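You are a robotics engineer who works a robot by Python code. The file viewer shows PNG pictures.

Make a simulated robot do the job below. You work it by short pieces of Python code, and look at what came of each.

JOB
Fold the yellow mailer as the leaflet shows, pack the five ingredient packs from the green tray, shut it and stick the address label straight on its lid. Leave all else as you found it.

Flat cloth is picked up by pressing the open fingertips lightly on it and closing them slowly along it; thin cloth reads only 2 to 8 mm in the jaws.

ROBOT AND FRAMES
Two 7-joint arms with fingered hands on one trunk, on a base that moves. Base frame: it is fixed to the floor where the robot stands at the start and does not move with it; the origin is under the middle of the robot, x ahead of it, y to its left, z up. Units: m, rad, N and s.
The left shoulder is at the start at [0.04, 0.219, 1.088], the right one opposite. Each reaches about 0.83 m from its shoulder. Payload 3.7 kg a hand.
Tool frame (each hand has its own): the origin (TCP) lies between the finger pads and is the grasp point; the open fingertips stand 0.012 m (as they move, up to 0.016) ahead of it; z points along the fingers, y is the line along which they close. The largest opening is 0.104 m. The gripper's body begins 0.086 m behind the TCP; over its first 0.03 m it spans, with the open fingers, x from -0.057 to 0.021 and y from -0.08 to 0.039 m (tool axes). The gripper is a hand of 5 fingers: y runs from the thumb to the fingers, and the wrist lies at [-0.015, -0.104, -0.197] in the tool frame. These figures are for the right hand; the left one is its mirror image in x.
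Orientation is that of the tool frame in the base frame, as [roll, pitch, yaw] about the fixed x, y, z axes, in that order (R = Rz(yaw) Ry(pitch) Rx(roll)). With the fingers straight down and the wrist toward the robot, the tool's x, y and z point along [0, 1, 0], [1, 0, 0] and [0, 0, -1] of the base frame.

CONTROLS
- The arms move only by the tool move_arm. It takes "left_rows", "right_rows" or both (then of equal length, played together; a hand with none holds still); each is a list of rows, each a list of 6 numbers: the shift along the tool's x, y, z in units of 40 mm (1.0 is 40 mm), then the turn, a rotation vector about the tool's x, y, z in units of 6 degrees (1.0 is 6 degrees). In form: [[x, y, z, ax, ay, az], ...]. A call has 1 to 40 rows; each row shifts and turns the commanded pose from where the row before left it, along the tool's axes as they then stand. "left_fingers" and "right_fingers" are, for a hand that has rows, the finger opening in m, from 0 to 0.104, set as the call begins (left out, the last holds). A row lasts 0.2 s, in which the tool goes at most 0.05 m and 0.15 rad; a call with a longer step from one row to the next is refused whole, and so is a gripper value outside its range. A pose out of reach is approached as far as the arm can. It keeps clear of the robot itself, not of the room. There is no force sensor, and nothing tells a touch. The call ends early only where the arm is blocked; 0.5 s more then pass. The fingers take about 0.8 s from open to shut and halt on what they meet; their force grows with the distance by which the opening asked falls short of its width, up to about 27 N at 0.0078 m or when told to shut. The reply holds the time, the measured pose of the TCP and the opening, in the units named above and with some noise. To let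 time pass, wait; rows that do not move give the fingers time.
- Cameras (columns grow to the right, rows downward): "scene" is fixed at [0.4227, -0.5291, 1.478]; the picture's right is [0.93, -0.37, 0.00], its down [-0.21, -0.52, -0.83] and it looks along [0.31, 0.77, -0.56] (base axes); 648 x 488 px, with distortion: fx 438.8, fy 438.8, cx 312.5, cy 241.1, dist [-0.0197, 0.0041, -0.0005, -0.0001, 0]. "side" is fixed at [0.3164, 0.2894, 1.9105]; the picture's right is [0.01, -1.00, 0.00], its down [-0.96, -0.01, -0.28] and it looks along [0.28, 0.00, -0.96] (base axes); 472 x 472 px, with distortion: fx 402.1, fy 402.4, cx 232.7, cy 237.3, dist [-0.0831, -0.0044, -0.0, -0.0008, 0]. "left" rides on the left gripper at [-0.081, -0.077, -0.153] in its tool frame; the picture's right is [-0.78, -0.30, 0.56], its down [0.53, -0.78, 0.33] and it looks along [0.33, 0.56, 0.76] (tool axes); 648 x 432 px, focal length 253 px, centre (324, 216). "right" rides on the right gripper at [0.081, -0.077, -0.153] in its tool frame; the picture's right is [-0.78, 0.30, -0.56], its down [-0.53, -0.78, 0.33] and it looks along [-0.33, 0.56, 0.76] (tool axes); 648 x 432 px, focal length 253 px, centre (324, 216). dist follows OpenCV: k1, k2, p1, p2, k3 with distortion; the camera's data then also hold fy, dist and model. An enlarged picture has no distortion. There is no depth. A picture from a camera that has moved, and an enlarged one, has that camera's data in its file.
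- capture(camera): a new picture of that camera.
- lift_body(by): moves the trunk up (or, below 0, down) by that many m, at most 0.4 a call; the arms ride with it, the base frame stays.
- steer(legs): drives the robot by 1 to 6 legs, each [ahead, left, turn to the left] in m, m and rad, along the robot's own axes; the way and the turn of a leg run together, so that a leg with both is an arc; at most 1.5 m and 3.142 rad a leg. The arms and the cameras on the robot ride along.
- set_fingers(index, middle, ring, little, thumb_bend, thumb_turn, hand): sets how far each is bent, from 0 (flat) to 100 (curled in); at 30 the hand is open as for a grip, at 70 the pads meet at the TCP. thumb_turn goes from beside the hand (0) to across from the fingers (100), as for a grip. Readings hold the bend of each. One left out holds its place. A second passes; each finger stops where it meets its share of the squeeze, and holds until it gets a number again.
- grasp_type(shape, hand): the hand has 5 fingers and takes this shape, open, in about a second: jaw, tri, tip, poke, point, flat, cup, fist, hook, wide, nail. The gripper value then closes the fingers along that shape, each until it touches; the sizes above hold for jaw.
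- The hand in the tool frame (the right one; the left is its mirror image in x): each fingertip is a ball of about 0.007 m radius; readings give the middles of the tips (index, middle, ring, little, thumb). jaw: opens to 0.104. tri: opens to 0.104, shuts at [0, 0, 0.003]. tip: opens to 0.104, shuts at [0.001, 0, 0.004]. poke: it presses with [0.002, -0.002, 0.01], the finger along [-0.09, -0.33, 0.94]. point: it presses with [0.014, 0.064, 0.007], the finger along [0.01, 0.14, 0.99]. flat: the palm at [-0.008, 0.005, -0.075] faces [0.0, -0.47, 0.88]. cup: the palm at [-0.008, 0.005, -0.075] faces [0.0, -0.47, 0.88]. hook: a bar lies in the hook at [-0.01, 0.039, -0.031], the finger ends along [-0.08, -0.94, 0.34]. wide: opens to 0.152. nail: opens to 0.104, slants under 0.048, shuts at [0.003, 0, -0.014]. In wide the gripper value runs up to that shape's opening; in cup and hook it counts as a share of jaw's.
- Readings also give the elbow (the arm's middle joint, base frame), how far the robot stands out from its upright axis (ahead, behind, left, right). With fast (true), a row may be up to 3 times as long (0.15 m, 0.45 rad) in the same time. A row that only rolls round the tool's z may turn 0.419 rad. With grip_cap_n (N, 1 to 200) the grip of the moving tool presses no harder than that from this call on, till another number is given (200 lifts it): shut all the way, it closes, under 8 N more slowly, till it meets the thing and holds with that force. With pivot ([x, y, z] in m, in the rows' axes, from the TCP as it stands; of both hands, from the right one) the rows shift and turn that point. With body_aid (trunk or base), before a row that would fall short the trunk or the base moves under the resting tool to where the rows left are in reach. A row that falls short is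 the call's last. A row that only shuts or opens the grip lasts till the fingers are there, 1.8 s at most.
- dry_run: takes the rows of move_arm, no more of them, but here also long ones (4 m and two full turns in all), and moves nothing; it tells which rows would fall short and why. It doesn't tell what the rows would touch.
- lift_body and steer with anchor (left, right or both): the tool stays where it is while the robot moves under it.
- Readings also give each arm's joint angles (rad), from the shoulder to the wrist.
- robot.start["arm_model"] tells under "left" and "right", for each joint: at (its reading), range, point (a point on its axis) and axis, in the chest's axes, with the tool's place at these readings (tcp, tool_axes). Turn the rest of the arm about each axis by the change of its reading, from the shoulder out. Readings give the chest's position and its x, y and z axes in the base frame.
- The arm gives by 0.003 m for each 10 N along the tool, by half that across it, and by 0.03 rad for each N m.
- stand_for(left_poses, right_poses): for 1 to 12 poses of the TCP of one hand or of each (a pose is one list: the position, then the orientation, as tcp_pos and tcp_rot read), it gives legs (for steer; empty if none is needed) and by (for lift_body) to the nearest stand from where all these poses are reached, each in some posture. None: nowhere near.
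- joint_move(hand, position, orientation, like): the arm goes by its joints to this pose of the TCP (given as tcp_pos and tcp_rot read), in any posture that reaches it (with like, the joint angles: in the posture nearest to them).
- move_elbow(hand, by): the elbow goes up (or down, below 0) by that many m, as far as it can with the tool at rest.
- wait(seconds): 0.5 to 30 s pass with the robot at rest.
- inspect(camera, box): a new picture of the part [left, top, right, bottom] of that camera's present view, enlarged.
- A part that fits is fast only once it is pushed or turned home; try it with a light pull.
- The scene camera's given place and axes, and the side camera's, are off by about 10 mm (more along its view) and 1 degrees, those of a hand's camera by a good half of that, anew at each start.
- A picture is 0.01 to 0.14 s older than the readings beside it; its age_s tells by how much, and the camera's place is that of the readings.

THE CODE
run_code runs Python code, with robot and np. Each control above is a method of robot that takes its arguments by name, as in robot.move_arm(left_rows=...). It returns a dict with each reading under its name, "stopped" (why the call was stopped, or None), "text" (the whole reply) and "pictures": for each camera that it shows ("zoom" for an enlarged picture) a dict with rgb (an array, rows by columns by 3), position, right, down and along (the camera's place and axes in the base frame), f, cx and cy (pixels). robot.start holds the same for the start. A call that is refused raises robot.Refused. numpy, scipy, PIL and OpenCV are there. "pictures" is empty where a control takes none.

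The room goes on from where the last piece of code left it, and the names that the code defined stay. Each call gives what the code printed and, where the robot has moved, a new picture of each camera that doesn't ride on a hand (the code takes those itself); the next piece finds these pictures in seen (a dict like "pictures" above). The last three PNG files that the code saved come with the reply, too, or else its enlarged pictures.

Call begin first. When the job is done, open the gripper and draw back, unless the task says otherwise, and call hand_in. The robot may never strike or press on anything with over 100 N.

Request:
begin()

```text
The code runs in /workdir/runs/start0.
time: 0.0
left_tcp_pos: [0.2034, 0.5481, 1.0205]
left_tcp_rot: [3.141, 0.0, 1.571]
left_grip_width: 0.1035
left_shape: jaw
left_bend: [30.0, 30.0, 30.0, 30.0, 30.0, 97.0]
left_fingertips: [[-0.0057, 0.0579, 0.0039], [0.0111, 0.0587, 0.0037], [0.0279, 0.0601, 0.0007], [0.0435, 0.0573, -0.0184], [0.0, -0.059, 0.0016]]
left_joint angles: [1.55, 2.279, -1.107, 1.962, 1.932, -1.353, -0.258]
left_elbow: [-0.1524, 0.4725, 1.1018]
right_tcp_pos: [0.3586, -0.0243, 1.0258]
right_tcp_rot: [-3.139, 0.001, 1.571]
right_grip_width: 0.1036
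right_shape: jaw
right_bend: [30.0, 30.0, 30.0, 30.0, 30.0, 97.0]
right_fingertips: [[0.0058, 0.0575, 0.0035], [-0.0117, 0.0591, 0.0045], [-0.028, 0.0591, -0.0002], [-0.0437, 0.0576, -0.0189], [0.0002, -0.0588, 0.0022]]
right_joint angles: [2.103, 0.422, -1.543, 2.213, -1.665, 1.616, -1.354]
right_elbow: [0.2915, -0.3332, 1.2392]
trunk travel left (down, up): [-0.325, 0.146]
robot x, y, heading: [-0.0022, -0.004, -0.007]
stands out: [0.435, 0.388, 0.613, 0.386]
chest position: [-0.0002, 0.002, 1.0868]
chest axes: [[1.0, 0.0, 0.0004], [0.0, 1.0, -0.0018], [-0.0004, 0.0018, 1.0]]
at 0 s; pictures: scene, side
```

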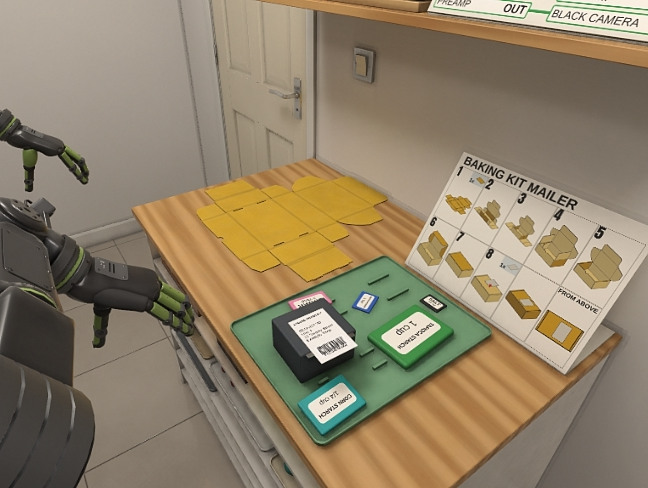

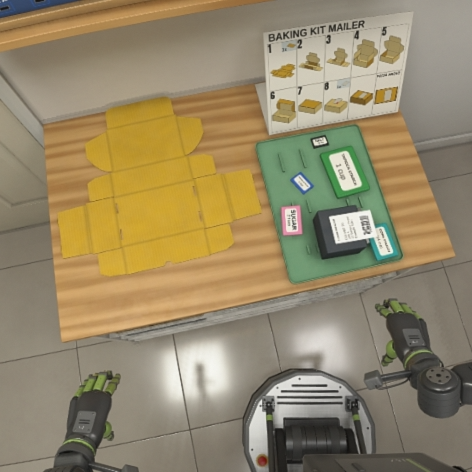

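```python
from PIL import Image
import os
def save(p,name):
    Image.fromarray(p['rgb'] if isinstance(p,dict) else p).save(name)
r=robot.inspect(camera="scene", box=[400,145,648,380]); save(r['pictures']['zoom'],'a.png'); print(r['text'])
r=robot.inspect(camera="side", box=[255,5,420,140]); save(r['pictures']['zoom'],'b.png')
r=robot.inspect(camera="side", box=[45,85,275,290]); save(r['pictures']['zoom'],'c.png')
print(r['pictures']['zoom'].keys(), r['pictures']['zoom']['rgb'].shape)
print(robot.start.keys())
print(robot.start['arm_model'])
```

```text
2.05 times; it has an f, cx and cy of its own
dict_keys(['position', 'right', 'down', 'along', 'f', 'cx', 'cy', 'age_s', 'rgb']) (472, 472, 3)
dict_keys(['stopped', 'text', 'time', 'left_tcp_pos', 'left_tcp_rot', 'left_grip_width', 'left_shape', 'left_bend', 'left_fingertips', 'left_joint angles', 'left_elbow', 'right_tcp_pos', 'right_tcp_rot', 'right_grip_width', 'right_shape', 'right_bend', 'right_fingertips', 'right_joint angles', 'right_elbow', 'trunk travel left (down, up)', 'robot x, y, heading', 'stands out', 'chest position', 'chest axes', 'pictures', 'arm_model'])
{'left': {'at': [1.55003, 2.28027, -1.10654, 1.96245, 1.93156, -1.35228, -0.25779], 'range': [[-1.15192, 2.96706], [-0.40143, 2.56563], [-2.56563, 2.56563], [0.03491, 2.51327], [-2.86234, 2.86234], [-2.00713, 2.00713], [-3.00197, 3.00197]], 'point': [[0.0405, 0.1486, 0.0008], [0.0405, 0.2171, 0.001], [-0.0215, 0.2893, 0.0024], [-0.1523, 0.4694, 0.0145], [-0.0763, 0.5111, 0.0552], [0.0998, 0.5605, 0.1339], [0.1329, 0.5607, 0.09]], 'axis': [[0.0, -1.0, -0.0018], [0.0213, -0.0018, 0.9998], [0.6513, -0.7587, -0.0153], [0.3206, 0.2933, -0.9007], [-0.8843, -0.2481, -0.3955], [0.2044, -0.9674, 0.1497], [-0.6015, -0.0035, 0.7989]], 'slides': [False, False, False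, False, False, False, False], 'tcp': [0.2042, 0.5464, -0.0634], 'tool_axes': [[-0.0008, 1.0, 0.0038], [1.0, 0.0008, -0.0004], [-0.0004, 0.0038, -1.0]]}, 'right': {'at': [2.10399, 0.42289, -1.54374, 2.21238, -1.66487, 1.61617, -1.35525], 'range': [[-1.15192, 2.96706], [-0.40143, 2.56563], [-2.56563, 2.56563], [0.03491, 2.51327], [-2.86234, 2.86234], [-2.00713, 2.00713], [-3.00197, 3.00197]], 'point': [[0.0405, -0.1526, 0.0003], [0.0405, -0.2211, 0.0002], [0.1153, -0.2603, 0.0442], [0.2965, -0.3334, 0.1515], [0.2946, -0.2376, 0.1533], [0.2551, -0.0433, 0.1354], [0.2882, -0.0431, 0.0915]], 'axis': [[0.0, -1.0, -0.0018], [0.5078, 0.0016, -0.8615], [0.7856, -0.4113, 0.4623], [-0.5172, -0.0263, 0.8554], [-0.198, 0.9761, -0.0898], [-0.7804, -0.2124, -0.5882], [0.6015, 0.0021, -0.7989]], 'slides': [False, False, False, False, False, False, False], 'tcp': [0.3595, -0.0277, -0.0618], 'tool_axes': [[0.0, 1.0, 0.0026], [1.0, 0.0, -0.0004], [-0.0004, 0.0026, -1.0]]}}
at 0 s; pictures: a.png, b.png, c.png
```

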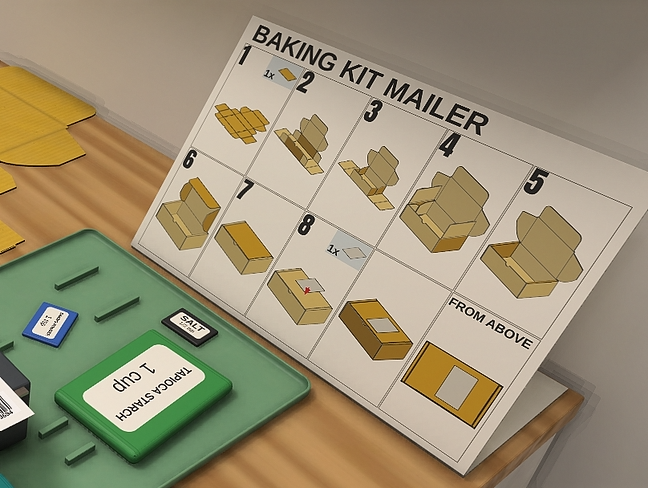

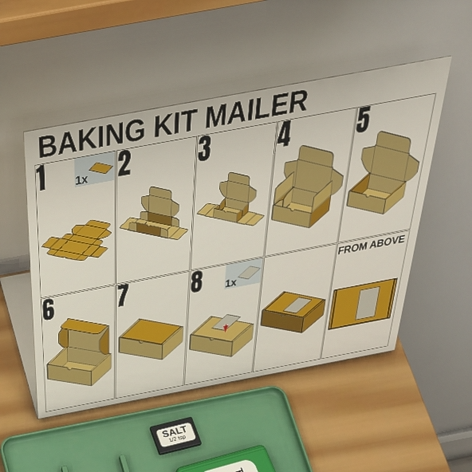

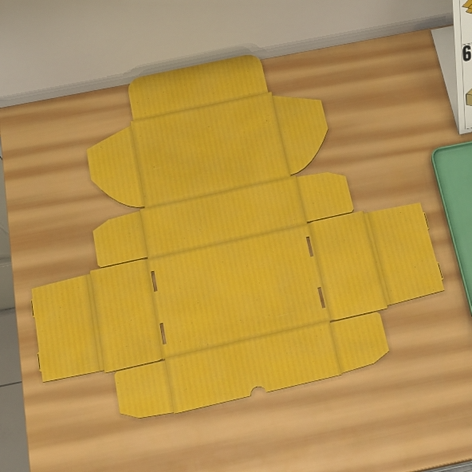

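```python
def zoom(cam,box,name=None):
    r=robot.inspect(camera=cam, box=[int(b) for b in box]); p=r['pictures']['zoom']
    if name: save(p,name)
    return p
ps=[zoom('side',b)['rgb'] for b in ([266,50,301,100],[292,50,327,95],[320,47,355,92],[346,42,384,92],[374,38,412,88],[268,95,303,145],[294,95,329,140],[318,90,353,140],[343,90,378,135],[368,85,403,130])]
print([p.shape for p in ps])
Image.fromarray(np.vstack([np.hstack(ps[:3]),np.hstack(ps[3:6])])).save('a.png')
Image.fromarray(np.vstack([np.hstack(ps[6:8]),np.hstack(ps[8:10])])).save('b.png')
```

```text
[(472, 472, 3), (472, 472, 3), (472, 472, 3), (472, 472, 3), (472, 472, 3), (472, 472, 3), (472, 472, 3), (472, 472, 3), (472, 472, 3), (472, 472, 3)]
at 0 s; pictures: a.png, b.png
```

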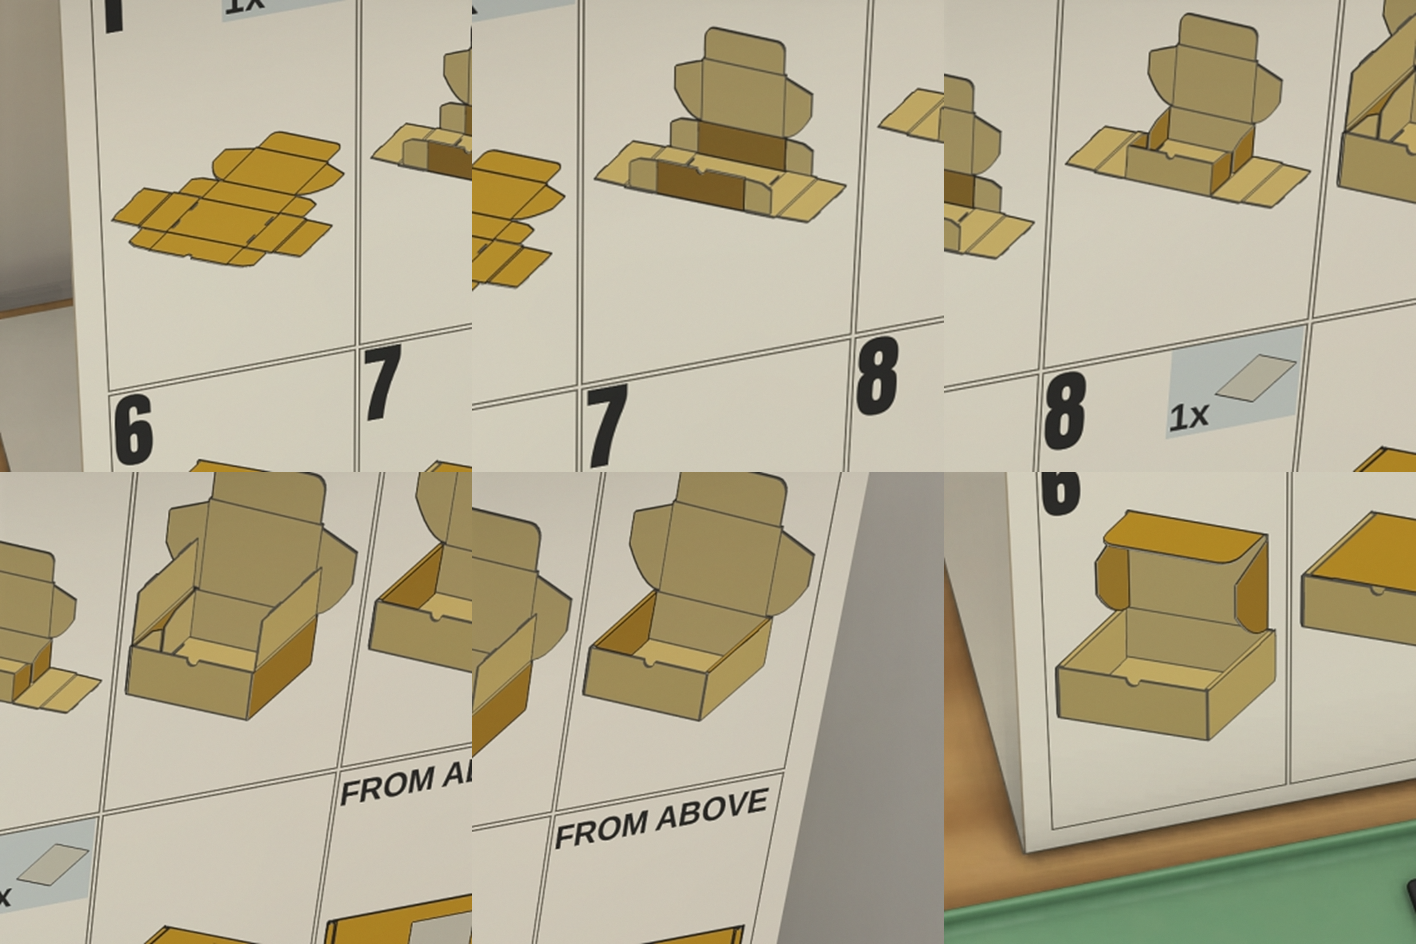

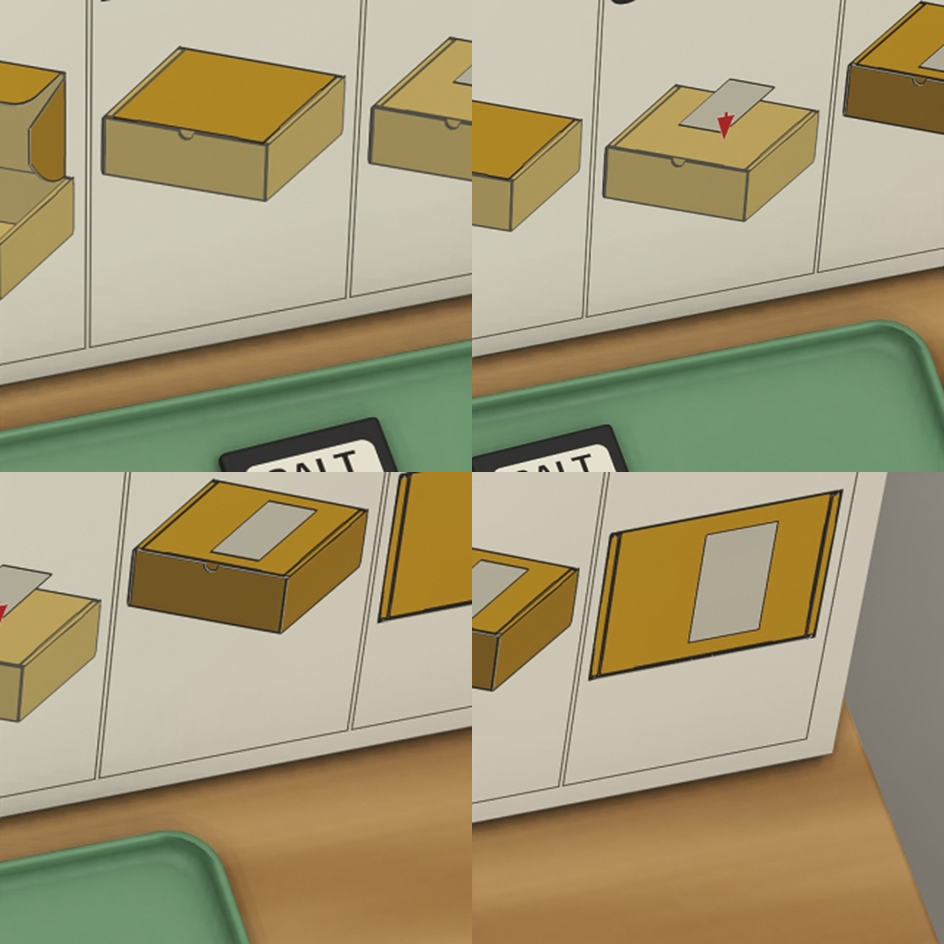

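```python
a=zoom('side',[250,115,420,290],'a.png')
b=zoom('scene',[220,250,500,450],'b.png')
c=zoom('scene',[185,160,400,295],'c.png')
for k,v in robot.start['pictures'].items(): print(k,{kk:vv for kk,vv in v.items() if kk!='rgb'})
print({kk:vv for kk,vv in a.items() if kk!='rgb'})
import time
```

```text
scene {'position': array([ 0.4227, -0.5291,  1.478 ]), 'right': array([ 0.9297, -0.3683,  0.    ]), 'down': array([-0.2054, -0.5184, -0.8301]), 'along': array([ 0.3058,  0.7717, -0.5576]), 'f': 438.8, 'cx': 312.5, 'cy': 241.1, 'fy': 438.8, 'dist': array([-0.0197,  0.0041, -0.0005, -0.0001,  0.    ]), 'model': 'radial', 'age_s': 0.059}
right {'position': array([0.2812, 0.0566, 1.1773]), 'right': array([ 0.2966, -0.7749,  0.5581]), 'down': array([-0.776 , -0.5362, -0.3321]), 'along': array([ 0.5566, -0.3347, -0.7604]), 'f': 252.8, 'cx': 324.0, 'cy': 216.0, 'age_s': 0.025}
left {'position': array([0.126 , 0.468 , 1.1738]), 'right': array([-0.2951, -0.7757, -0.5579]), 'down': array([-0.7775,  0.5343, -0.3318]), 'along': array([ 0.5554,  0.3359, -0.7607]), 'f': 252.8, 'cx': 324.0, 'cy': 216.0, 'age_s': 0.051}
side {'position': array([0.3164, 0.2894, 1.9105]), 'right': array([ 0.0064, -1.    ,  0.    ]), 'down': array([-0.9609, -0.0062, -0.277 ]), 'along': array([ 0.277 ,  0.0018, -0.9609]), 'f': 402.1, 'cx': 232.7, 'cy': 237.3, 'fy': 402.4, 'dist': array([-0.0831, -0.0044, -0.    , -0.0008,  0.    ]), 'model': 'radial', 'age_s': 0.114}
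{'position': array([0.3164, 0.2894, 1.9105]), 'right': array([ 0.0064, -1.    ,  0.    ]), 'down': array([-0.9609, -0.0062, -0.277 ]), 'along': array([ 0.277 ,  0.0018, -0.9609]), 'f': 1056.9, 'cx': -40.4, 'cy': 330.5, 'age_s': 0.114}
at 0 s; pictures: a.png, b.png, c.png
```

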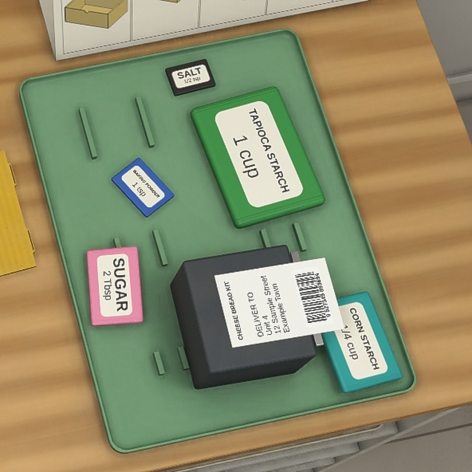

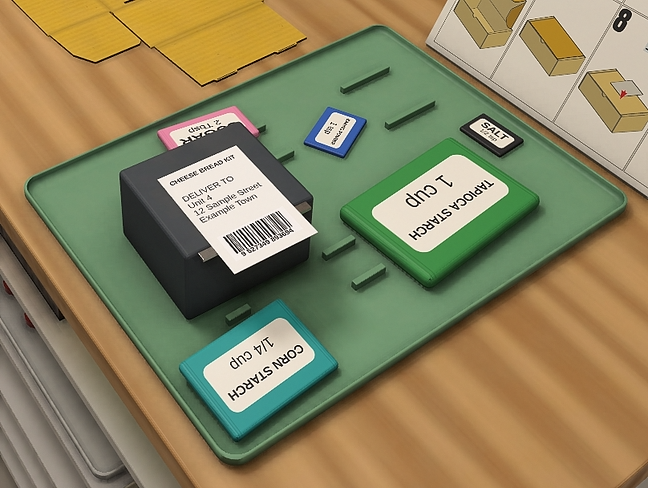

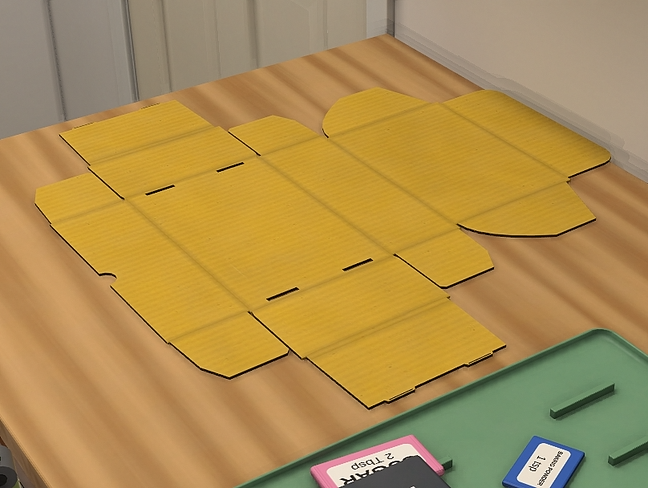

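```python
import cv2
from scipy.spatial.transform import Rotation as Rot
np.set_printoptions(precision=4,suppress=True,linewidth=150)
def ray(p,u,v):
    fx=p['f']; fy=p.get('fy',fx)
    if 'dist' in p:
        K=np.array([[fx,0,p['cx']],[0,fy,p['cy']],[0,0,1]])
        x,y=cv2.undistortPoints(np.array([[[u,v]]],float),K,np.array(p['dist'],float))[0,0]
    else: x,y=(u-p['cx'])/fx,(v-p['cy'])/fy
    d=np.array(p['right'])*x+np.array(p['down'])*y+np.array(p['along'])
    return np.array(p['position'],float),d/np.linalg.norm(d)
def onz(p,u,v,z):
    o,d=ray(p,u,v); return o+d*(z-o[2])/d[2]
def tri(*obs):
    A=np.zeros((3,3));b=np.zeros(3);rs=[]
    for p,u,v in obs:
        o,d=ray(p,u,v);M=np.eye(3)-np.outer(d,d);A+=M;b+=M@o;rs.append((o,M))
    X=np.linalg.solve(A,b)
    return X,[round(float(np.linalg.norm(M@(X-o))),4) for o,M in rs]
def proj(p,X):
    X=np.atleast_2d(X)-p['position']
    x=X@p['right'];y=X@p['down'];z=X@p['along']
    x=x/z;y=y/z
    if 'dist' in p:
        k1,k2,p1,p2,k3=p['dist'];r2=x*x+y*y;s=1+k1*r2+k2*r2*r2+k3*r2**3
        x,y=x*s+2*p1*x*y+p2*(r2+2*x*x),y*s+p1*(r2+2*y*y)+2*p2*x*y
    return np.stack([x*p['f']+p['cx'],y*p.get('fy',p['f'])+p['cy']],1)
sc=c
sd=zoom('side',[45,85,275,290])
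pairs={'slotL_far':((230,167),(154,281)),'slotL_near':((160,190),(163,333)),'slotR_far':((357,264),(310,246)),'slotR_near':((283,294),(322,297)),
'flapR_near':((369,408),(445,291)),'flapR_far':((506,347),(422,203)),'flapL_near':((60,134),(42,381)),'flapL_far':((175,100),(33,287)),'notch':((112,276),(258,388))}
for k,(a_,b_) in pairs.items(): print(k,*tri((sc,*a_),(sd,*b_)))
s0=robot.start['pictures']
print('table corners')
print(tri((s0['scene'],131,209),(s0['side'],61,341)))
print(tri((s0['scene'],313,158),(s0['side'],43,125)))
save(s0['left'],'a.png');save(s0['right'],'b.png')
```

```text
slotL_far [0.7119 0.6245 0.83  ] [0.0004, 0.0004]
slotL_near [0.6346 0.6053 0.8296] [0.0002, 0.0002]
slotR_far [0.7659 0.4025 0.8337] [0.0003, 0.0003]
slotR_near [0.6893 0.383  0.8324] [0.0004, 0.0004]
flapR_near [0.7005 0.2081 0.8338] [0.0019, 0.0019]
flapR_far [0.8348 0.2402 0.8343] [0.0002, 0.0002]
flapL_near [0.5651 0.7682 0.8262] [0.0003, 0.0003]
flapL_far [0.6997 0.7964 0.8303] [0.0022, 0.0022]
notch [0.5571 0.4675 0.8312] [0.0008, 0.0008]
table corners
(array([0.3376, 0.7503, 0.8179]), [0.0012, 0.0012])
(array([0.989 , 0.8889, 0.8262]), [0.0026, 0.0026])
at 0 s; pictures: a.png, b.png
```

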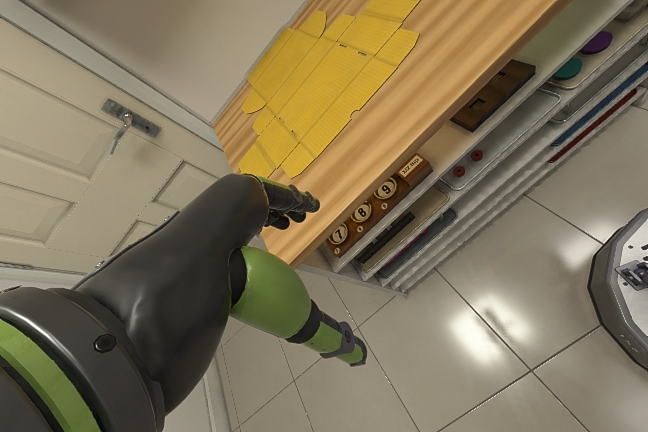

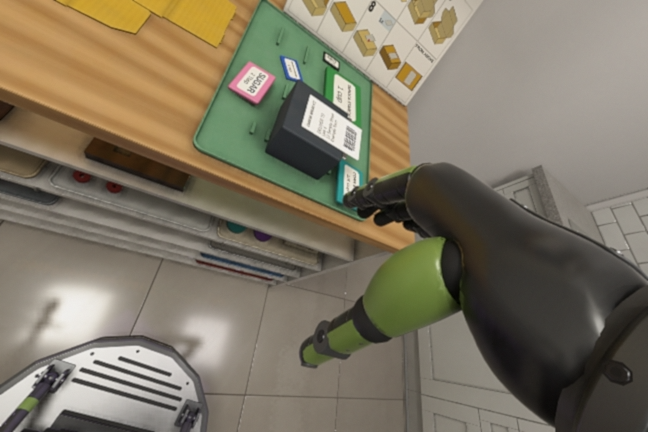

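```python
from PIL import ImageDraw
def rect(p,org,ex,ey,xr,yr,z,s=1500,grid=0.05):
    # picture: up = ex, left = ey
    xs=np.arange(xr[1],xr[0],-1/s); ys=np.arange(yr[1],yr[0],-1/s)
    Y,X=np.meshgrid(ys,xs)
    P=np.array([org[0],org[1],z])+X[...,None]*np.array([ex[0],ex[1],0])+Y[...,None]*np.array([ey[0],ey[1],0])
    uv=proj(p,P.reshape(-1,3)).reshape(*X.shape,2).astype(np.float32)
    im=cv2.remap(p['rgb'],uv[...,0],uv[...,1],cv2.INTER_CUBIC)
    im=Image.fromarray(im);d=ImageDraw.Draw(im,'RGBA')
    if grid:
        for x in np.arange(np.ceil(xr[0]/grid)*grid,xr[1],grid):
            v=(xr[1]-x)*s; d.line([(0,v),(im.width,v)],fill=(0,0,255,70)); d.text((2,v),'%.2f'%x,fill=(0,0,255,255))
        for y in np.arange(np.ceil(yr[0]/grid)*grid,yr[1],grid):
            u=(yr[1]-y)*s; d.line([(u,0),(u,im.height)],fill=(0,0,255,70)); d.text((u+2,2),'%.2f'%y,fill=(0,0,255,255))
    return np.array(im)
th=np.arctan2(0.7659+0.6893-0.7119-0.6346,0.6245+0.6053-0.4025-0.383);print(np.degrees(th))
ex=np.array([np.cos(th),np.sin(th),0]);ey=np.array([-np.sin(th),np.cos(th),0]);org=np.array([0.7004,0.5038,0.83])
save(rect(sd,org,ex,ey,(-0.2,0.4),(-0.33,0.33),0.831,2000),'a.png')
full=robot.capture(camera='side')['pictures']['side']
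save(rect(full,org,ex,ey,(-0.7,0.5),(-1.0,0.5),0.831,800,0.1),'b.png')
```

```text
13.747625141690168
at 0 s; pictures: a.png, b.png
```

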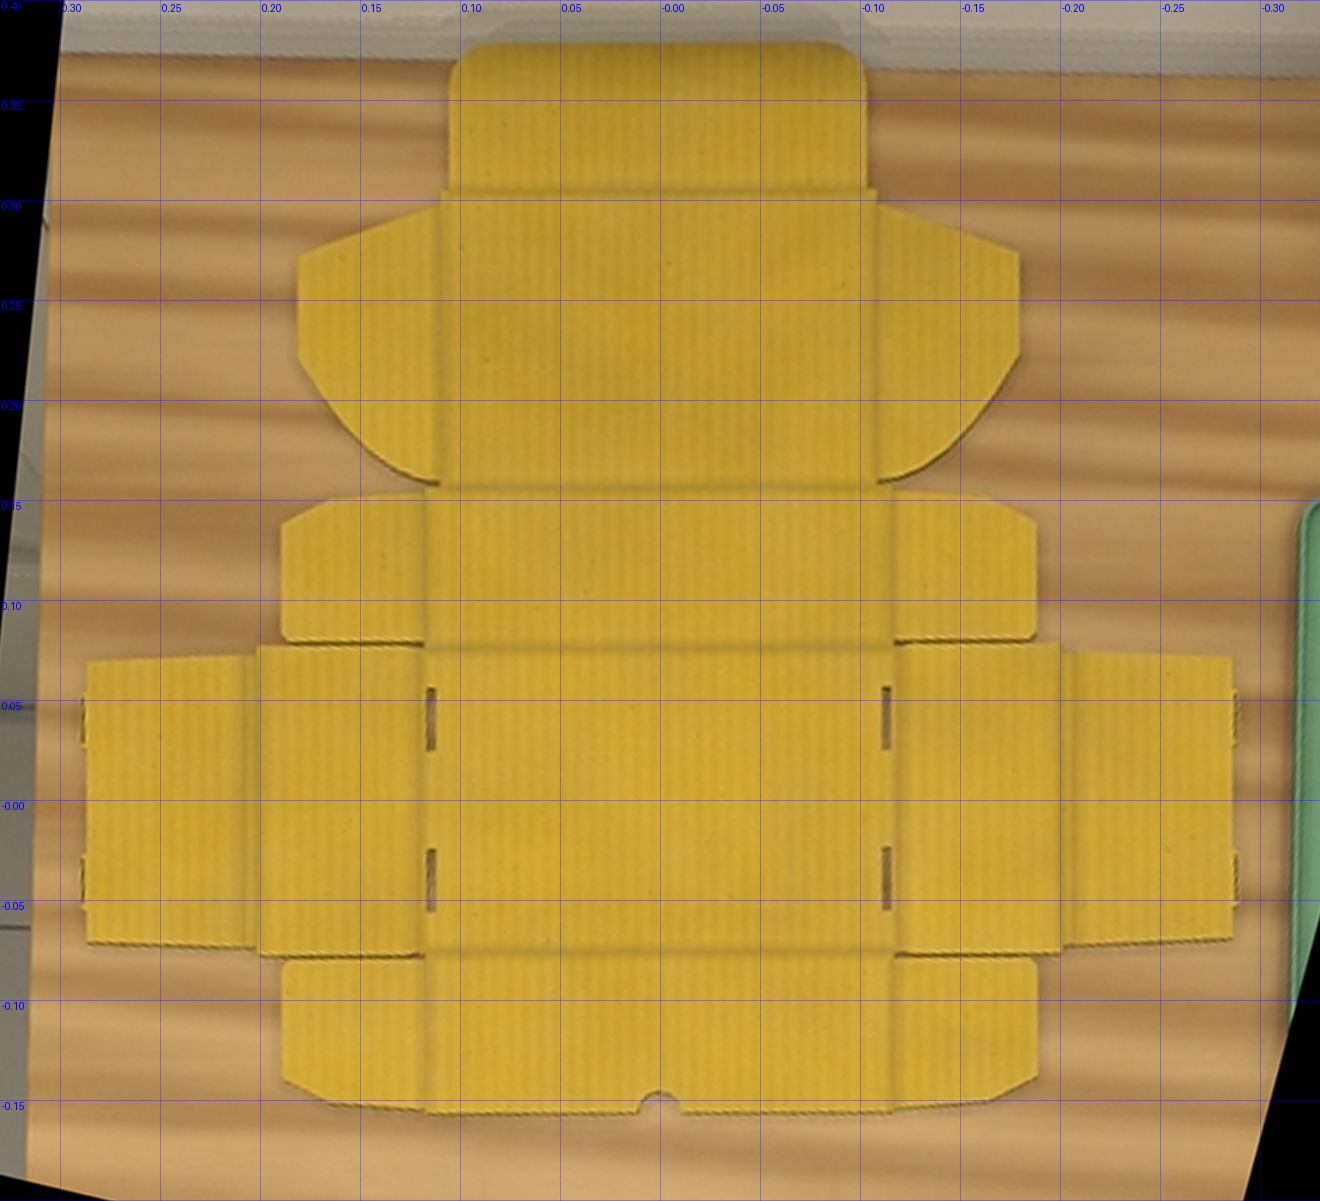

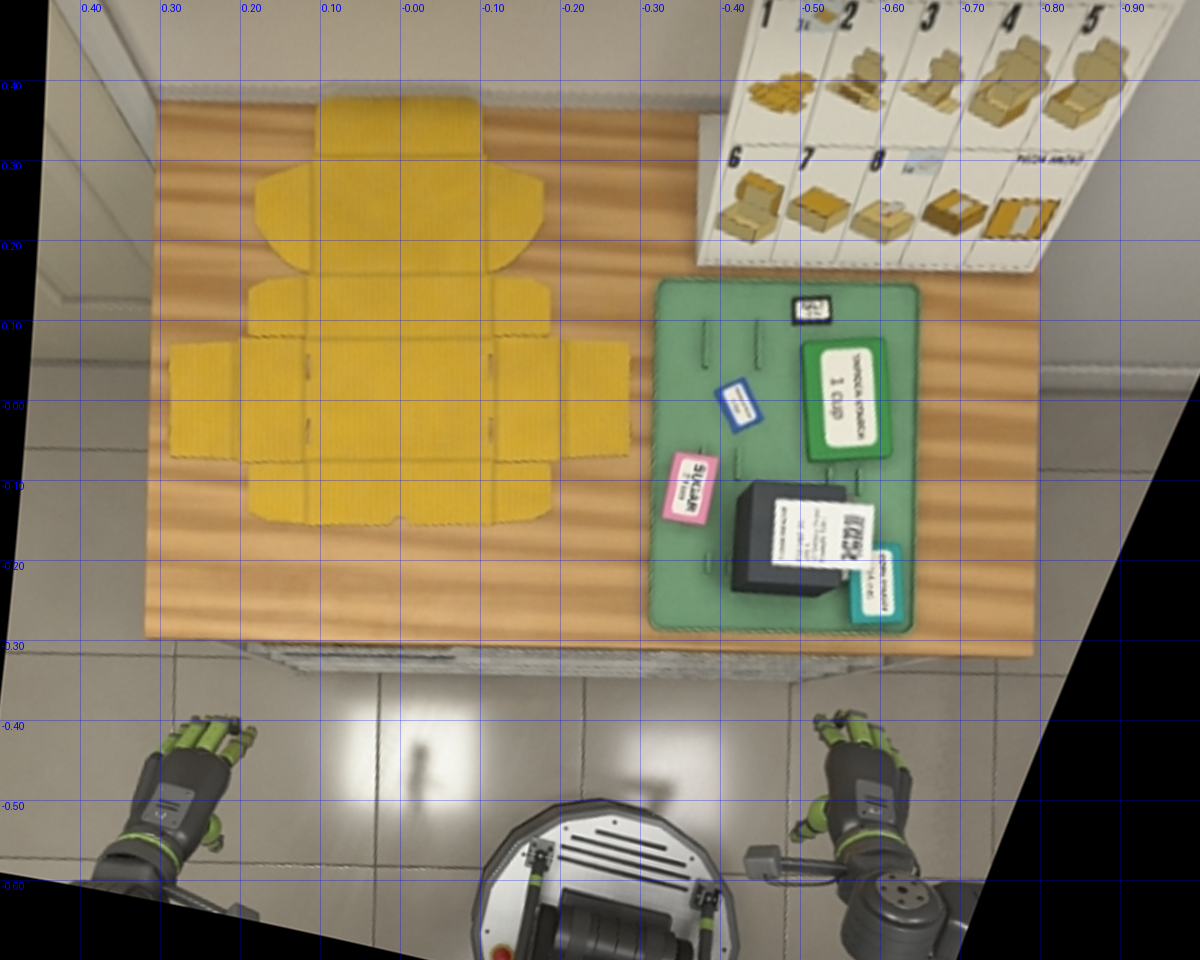

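```python
S=robot.start
ims=[]
def hz(cam,X,half):
    p=robot.start['pictures'][cam]; u,v=proj(p,X)[0]; H,W=p['rgb'].shape[:2]
    hw=half*W/H
    return zoom(cam,[max(0,u-hw),max(0,v-half),min(W,u+hw),min(H,v+half)])
for sh in ['nail','flat','poke','point','hook','tip']:
    r=robot.grasp_type(shape=sh,hand='right')
    print(sh,r['right_bend'],r['right_fingertips'],r['right_grip_width'])
    ims.append(hz('scene',np.array([0.33,-0.02,1.07]),65)['rgb'])
Image.fromarray(np.vstack([np.hstack(ims[:3]),np.hstack(ims[3:6])])).save('a.png')
print(r['text'])
```

```text
nail [31.0, 90.0, 92.0, 92.0, 30.0, 97.0] [[0.0004, 0.0575, 0.0026], [-0.009, -0.0032, -0.0429], [-0.025, -0.0075, -0.0496], [-0.0363, -0.0087, -0.0553], [0.0002, -0.0588, 0.0022]] 0.1032
flat [1.0, 4.0, 5.0, 10.0, 34.0, 14.0] [[0.0098, 0.0943, -0.0208], [-0.0114, 0.1008, -0.0127], [-0.0324, 0.0918, -0.018], [-0.0563, 0.0703, -0.0294], [0.0458, 0.0528, -0.0456]] 0.0
poke [68.0, 90.0, 93.0, 92.0, 100.0, 94.0] [[0.0019, 0.0057, 0.0051], [-0.0088, -0.004, -0.0427], [-0.0252, -0.0064, -0.0524], [-0.0373, -0.0078, -0.0565], [0.0102, 0.0028, -0.0389]] 0.0
point [25.0, 97.0, 97.0, 96.0, 100.0, 59.0] [[0.0154, 0.0669, -0.002], [-0.0102, -0.0078, -0.0525], [-0.0259, -0.0107, -0.0598], [-0.0368, -0.0105, -0.061], [0.019, 0.0321, -0.0257]] 0.0
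hook [58.0, 51.0, 54.0, 62.0, 78.0, 15.0] [[0.0083, 0.0339, -0.0159], [-0.0102, 0.0376, -0.01], [-0.0275, 0.0341, -0.0141], [-0.0481, 0.0243, -0.0285], [0.0457, 0.05, -0.042]] 0.0398
tip [31.0, 92.0, 92.0, 93.0, 33.0, 91.0] [[-0.0006, 0.0565, 0.0031], [-0.0092, -0.0036, -0.0455], [-0.0246, -0.0061, -0.0508], [-0.0367, -0.0073, -0.0568], [0.0072, -0.0538, 0.0037]] 0.0987
time: 6.8
left_tcp_pos: [0.2034, 0.5479, 1.0205]
left_tcp_rot: [3.139, 0.002, 1.571]
left_grip_width: 0.1035
left_shape: jaw
left_bend: [30.0, 30.0, 30.0, 30.0, 30.0, 97.0]
left_fingertips: [[-0.0057, 0.0579, 0.0039], [0.0111, 0.0587, 0.0037], [0.0279, 0.0601, 0.0007], [0.0435, 0.0573, -0.0184], [0.0, -0.059, 0.0016]]
left_joint angles: [1.55, 2.281, -1.107, 1.963, 1.932, -1.353, -0.257]
left_elbow: [-0.1524, 0.4725, 1.1018]
right_tcp_pos: [0.3585, -0.0245, 1.0254]
right_tcp_rot: [-3.141, 0.001, 1.571]
right_grip_width: 0.0987
right_shape: tip
right_bend: [31.0, 92.0, 92.0, 93.0, 33.0, 91.0]
right_fingertips: [[-0.0006, 0.0565, 0.0031], [-0.0092, -0.0036, -0.0455], [-0.0246, -0.0061, -0.0508], [-0.0367, -0.0073, -0.0568], [0.0072, -0.0538, 0.0037]]
right_joint angles: [2.103, 0.422, -1.545, 2.213, -1.667, 1.616, -1.354]
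right_elbow: [0.2915, -0.3332, 1.2392]
trunk travel left (down, up): [-0.325, 0.146]
robot x, y, heading: [-0.0022, -0.004, -0.007]
stands out: [0.425, 0.388, 0.612, 0.386]
chest position: [-0.0003, 0.002, 1.0868]
chest axes: [[1.0, 0.0, 0.0005], [0.0, 1.0, -0.0018], [-0.0005, 0.0018, 1.0]]
at 7 s; pictures: scene, side, a.png
```

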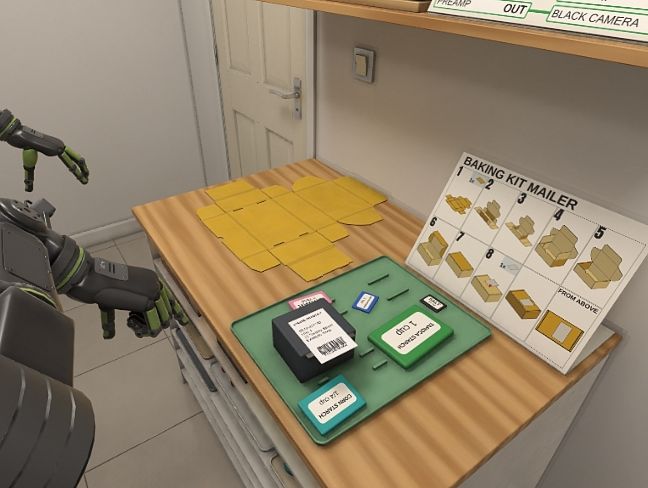

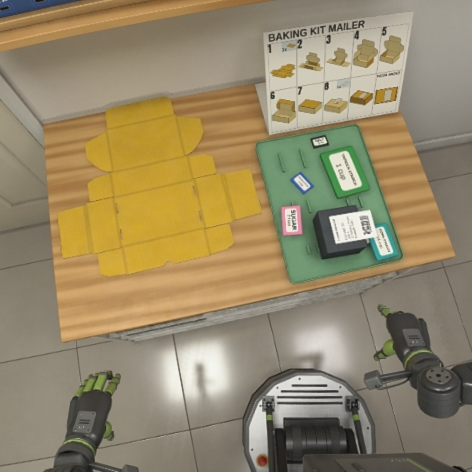

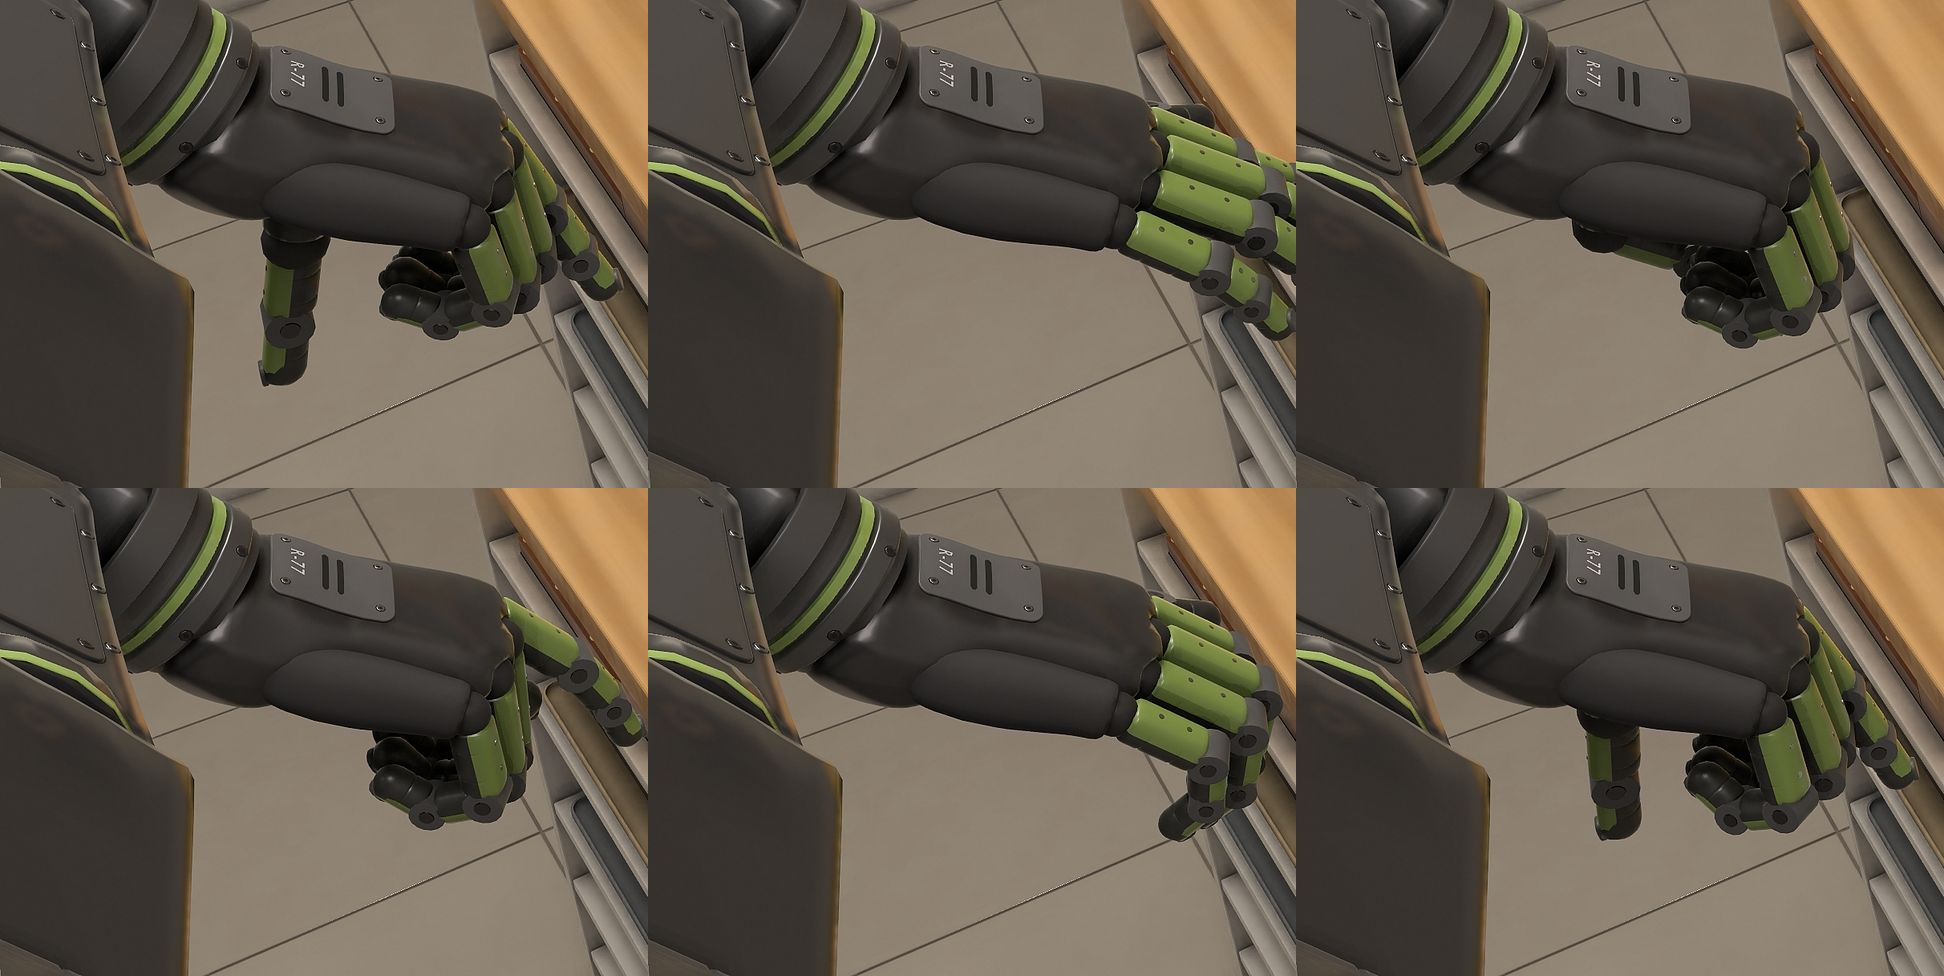

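```python
LAST={}
def upd(r):
    global LAST
    LAST=r
    if r.get('stopped'): print('STOPPED:',r['stopped'])
    return r
def meas(h,r=None):
    r=r or LAST
    return np.array(r[h+'_tcp_pos']),Rot.from_euler('xyz',r[h+'_tcp_rot']).as_matrix()
def tips(h,r=None):
    r=r or LAST
    p,R=meas(h,r); return p+np.array(r[h+'_fingertips'])@R.T
upd(robot.grasp_type(shape='jaw',hand='right'))
FT={}
for b in [0,10,20,30,40,50,60,70,80,90,100]:
    r=upd(robot.set_fingers(index=b,middle=b,ring=b,little=b,thumb_bend=0,thumb_turn=0,hand='right'))
    if b==0: r=upd(robot.wait(seconds=1))
    FT[b]=np.array(r['right_fingertips']); print(b,r['right_bend'],r['right_fingertips'])
upd(robot.set_fingers(index=0,middle=0,ring=0,little=0,hand='right'))
TT={}
for t in [0,50,100]:
  for b in [0,30,50,70,100]:
    r=upd(robot.set_fingers(thumb_bend=b,thumb_turn=t,hand='right'))
    TT[t,b]=np.array(r['right_fingertips'][4]); print(t,b,r['right_bend'],r['right_fingertips'][4])
upd(robot.grasp_type(shape='jaw',hand='right'));
```

```text
0 [3.0, 0.0, 1.0, 0.0, 1.0, 10.0] [[0.011, 0.0925, -0.0191], [-0.0117, 0.1066, -0.0188], [-0.0328, 0.0973, -0.0243], [-0.053, 0.075, -0.0345], [0.1053, -0.0521, -0.0793]]
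10 [9.0, 10.0, 10.0, 8.0, 0.0, 2.0] [[0.0094, 0.086, -0.0127], [-0.0106, 0.0922, -0.0084], [-0.031, 0.086, -0.0139], [-0.0505, 0.0708, -0.0302], [0.1066, -0.0472, -0.0899]]
20 [19.0, 20.0, 20.0, 19.0, 0.0, 2.0] [[0.0081, 0.073, -0.0035], [-0.0098, 0.0767, 0.0008], [-0.0284, 0.0738, -0.004], [-0.0464, 0.0645, -0.0235], [0.1066, -0.0472, -0.0899]]
30 [31.0, 30.0, 30.0, 30.0, 0.0, 2.0] [[0.0058, 0.0585, 0.003], [-0.011, 0.0592, 0.004], [-0.0285, 0.0601, -0.0002], [-0.0439, 0.0575, -0.0197], [0.1066, -0.0472, -0.0899]]
40 [36.0, 40.0, 40.0, 39.0, 0.0, 2.0] [[0.0063, 0.0511, 0.0041], [-0.0108, 0.0463, 0.0046], [-0.0285, 0.0471, 0.0], [-0.0427, 0.0472, -0.0151], [0.1066, -0.0472, -0.0899]]
50 [50.0, 50.0, 50.0, 41.0, 0.0, 2.0] [[0.0059, 0.0332, 0.0039], [-0.0105, 0.0339, 0.004], [-0.0284, 0.0331, -0.0009], [-0.0449, 0.0456, -0.0144], [0.1066, -0.0472, -0.0899]]
60 [59.0, 60.0, 60.0, 46.0, 0.0, 2.0] [[0.0068, 0.0209, 0.0041], [-0.0112, 0.0198, 0.0039], [-0.028, 0.0213, -0.0001], [-0.0464, 0.039, -0.0107], [0.1066, -0.0472, -0.0899]]
70 [69.0, 70.0, 70.0, 57.0, 0.0, 2.0] [[0.0064, 0.0076, 0.0037], [-0.0113, 0.0073, 0.0042], [-0.028, 0.0068, 0.0], [-0.0414, 0.0224, -0.0086], [0.1066, -0.0472, -0.0899]]
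80 [76.0, 80.0, 80.0, 60.0, 0.0, 2.0] [[0.0052, -0.0072, -0.006], [-0.0103, -0.0098, -0.0154], [-0.0247, -0.0114, -0.0206], [-0.0403, 0.0174, -0.0094], [0.1066, -0.0472, -0.0899]]
90 [84.0, 89.0, 90.0, 67.0, 0.0, 2.0] [[0.0038, -0.0171, -0.0247], [-0.0088, -0.014, -0.0377], [-0.0231, -0.0168, -0.0422], [-0.0412, 0.0106, -0.0099], [0.1066, -0.0472, -0.0899]]
100 [92.0, 100.0, 100.0, 73.0, 0.0, 2.0] [[0.0041, -0.0162, -0.0424], [-0.0095, -0.0086, -0.0571], [-0.0245, -0.0099, -0.0622], [-0.0399, -0.0011, -0.0115], [0.1066, -0.0472, -0.0899]]
0 0 [27.0, 35.0, 43.0, 39.0, 0.0, 2.0] [0.1066, -0.0472, -0.0899]
0 30 [0.0, 14.0, 17.0, 16.0, 35.0, 4.0] [0.1086, -0.0274, -0.0804]
0 50 [0.0, 0.0, 1.0, 0.0, 40.0, 9.0] [0.0998, -0.0036, -0.0741]
0 70 [0.0, 0.0, 0.0, 0.0, 33.0, 7.0] [0.0938, 0.0161, -0.0665]
0 100 [0.0, 0.0, 0.0, 0.0, 99.0, 25.0] [0.0547, 0.0406, -0.0524]
50 0 [0.0, 0.0, 0.0, 0.0, 8.0, 38.0] [0.0776, -0.0672, -0.0344]
50 30 [0.0, 0.0, 0.0, 0.0, 30.0, 49.0] [0.072, -0.0563, -0.0214]
50 50 [0.0, 0.0, 0.0, 0.0, 32.0, 58.0] [0.0683, -0.0455, -0.0172]
50 70 [0.0, 0.0, 0.0, 0.0, 33.0, 51.0] [0.0625, -0.0166, -0.0099]
50 100 [0.0, 0.0, 0.0, 0.0, 98.0, 25.0] [0.0357, 0.0339, -0.0329]
100 0 [0.0, 0.0, 0.0, 0.0, 11.0, 43.0] [0.0742, -0.0695, -0.0301]
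100 30 [0.0, 0.0, 0.0, 0.0, 31.0, 93.0] [0.0076, -0.06, 0.0025]
100 50 [0.0, 0.0, 0.0, 0.0, 32.0, 100.0] [-0.0019, -0.0483, 0.0037]
100 70 [0.0, 0.0, 0.0, 0.0, 32.0, 100.0] [-0.0022, -0.0167, 0.0061]
100 100 [0.0, 0.0, 0.0, 0.0, 78.0, 83.0] [0.0061, 0.0181, -0.0052]
at 43 s; pictures: scene, side
```

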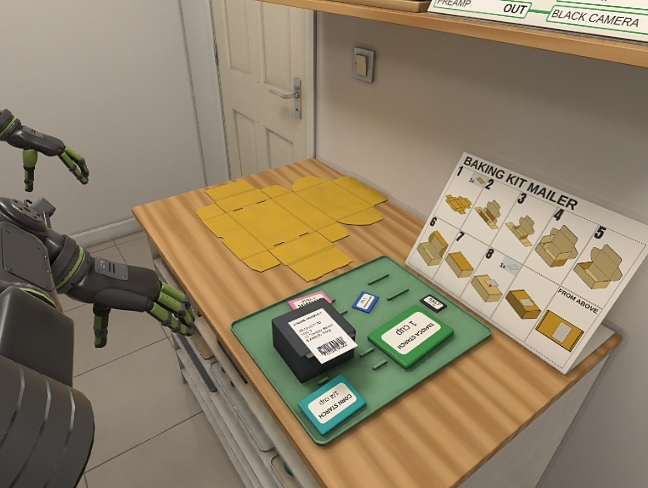

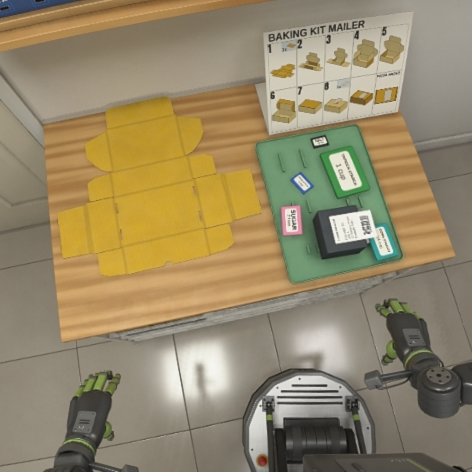

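```python
upd(robot.grasp_type(shape='nail',hand='right'))
ims=[]
Z=[[0]*6]
for w in [0.06,0.045,0.03,0.015,0.0]:
    r=upd(robot.move_arm(right_rows=Z*6,right_fingers=w))
    print(w,r['right_grip_width'],r['right_bend'],r['right_fingertips'][0],r['right_fingertips'][4])
    ims.append(hz('scene',np.array([0.36,-0.024,1.04]),40)['rgb'])
    if w==0.03: pz=zoom('right',[270,170,450,290]); 
ims.append(cv2.resize(pz['rgb'],(648,488)))
Image.fromarray(np.vstack([np.hstack(ims[:3]),np.hstack(ims[3:6])])).save('a.png')
print(r.keys(), r['pictures'].keys())
def toB(X): return np.array([(np.array(X)-org)@ex,(np.array(X)-org)@ey,X[2]])
# shelf front lower edge: planes from two cameras
def plane(p,a,b):
    o,d1=ray(p,*a);_,d2=ray(p,*b);n=np.cross(d1,d2);return n/np.linalg.norm(n),o
n1,o1=plane(s0['scene'],(330,12),(640,66)); n2,o2=plane(s0['side'],(2,50),(250,3))
d=np.cross(n1,n2);d/=np.linalg.norm(d)
X=np.linalg.solve(np.array([n1,n2,ey]),np.array([n1@o1,n2@o2,ey@org]));print(d,toB(X))
```

```text
0.06 0.06 [51.0, 93.0, 95.0, 96.0, 38.0, 100.0] [0.0003, 0.0373, -0.0051] [0.0, -0.0374, -0.0072]
0.045 0.0438 [62.0, 93.0, 95.0, 96.0, 40.0, 100.0] [0.0007, 0.0287, -0.0148] [0.0012, -0.0306, -0.015]
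0.03 0.0304 [70.0, 93.0, 95.0, 96.0, 50.0, 100.0] [0.0021, 0.0219, -0.0136] [0.0027, -0.0234, -0.0149]
0.015 0.0144 [73.0, 93.0, 95.0, 96.0, 50.0, 100.0] [0.0029, 0.0153, -0.013] [0.0025, -0.0157, -0.0147]
0.0 0.0 [77.0, 98.0, 100.0, 100.0, 51.0, 100.0] [0.0038, 0.0028, -0.0141] [0.002, -0.0056, -0.015]
dict_keys(['stopped', 'text', 'time', 'left_tcp_pos', 'left_tcp_rot', 'left_grip_width', 'left_shape', 'left_bend', 'left_fingertips', 'left_joint angles', 'left_elbow', 'right_tcp_pos', 'right_tcp_rot', 'right_grip_width', 'right_shape', 'right_bend', 'right_fingertips', 'right_joint angles', 'right_elbow', "right joints allow a turn about the tool's z of", 'trunk travel left (down, up)', 'robot x, y, heading', 'stands out', 'chest position', 'chest axes', 'pictures']) dict_keys([])
[-0.2127  0.9771 -0.0023] [ 0.1531 -0.      1.3584]
at 55 s; pictures: scene, side, a.png
```

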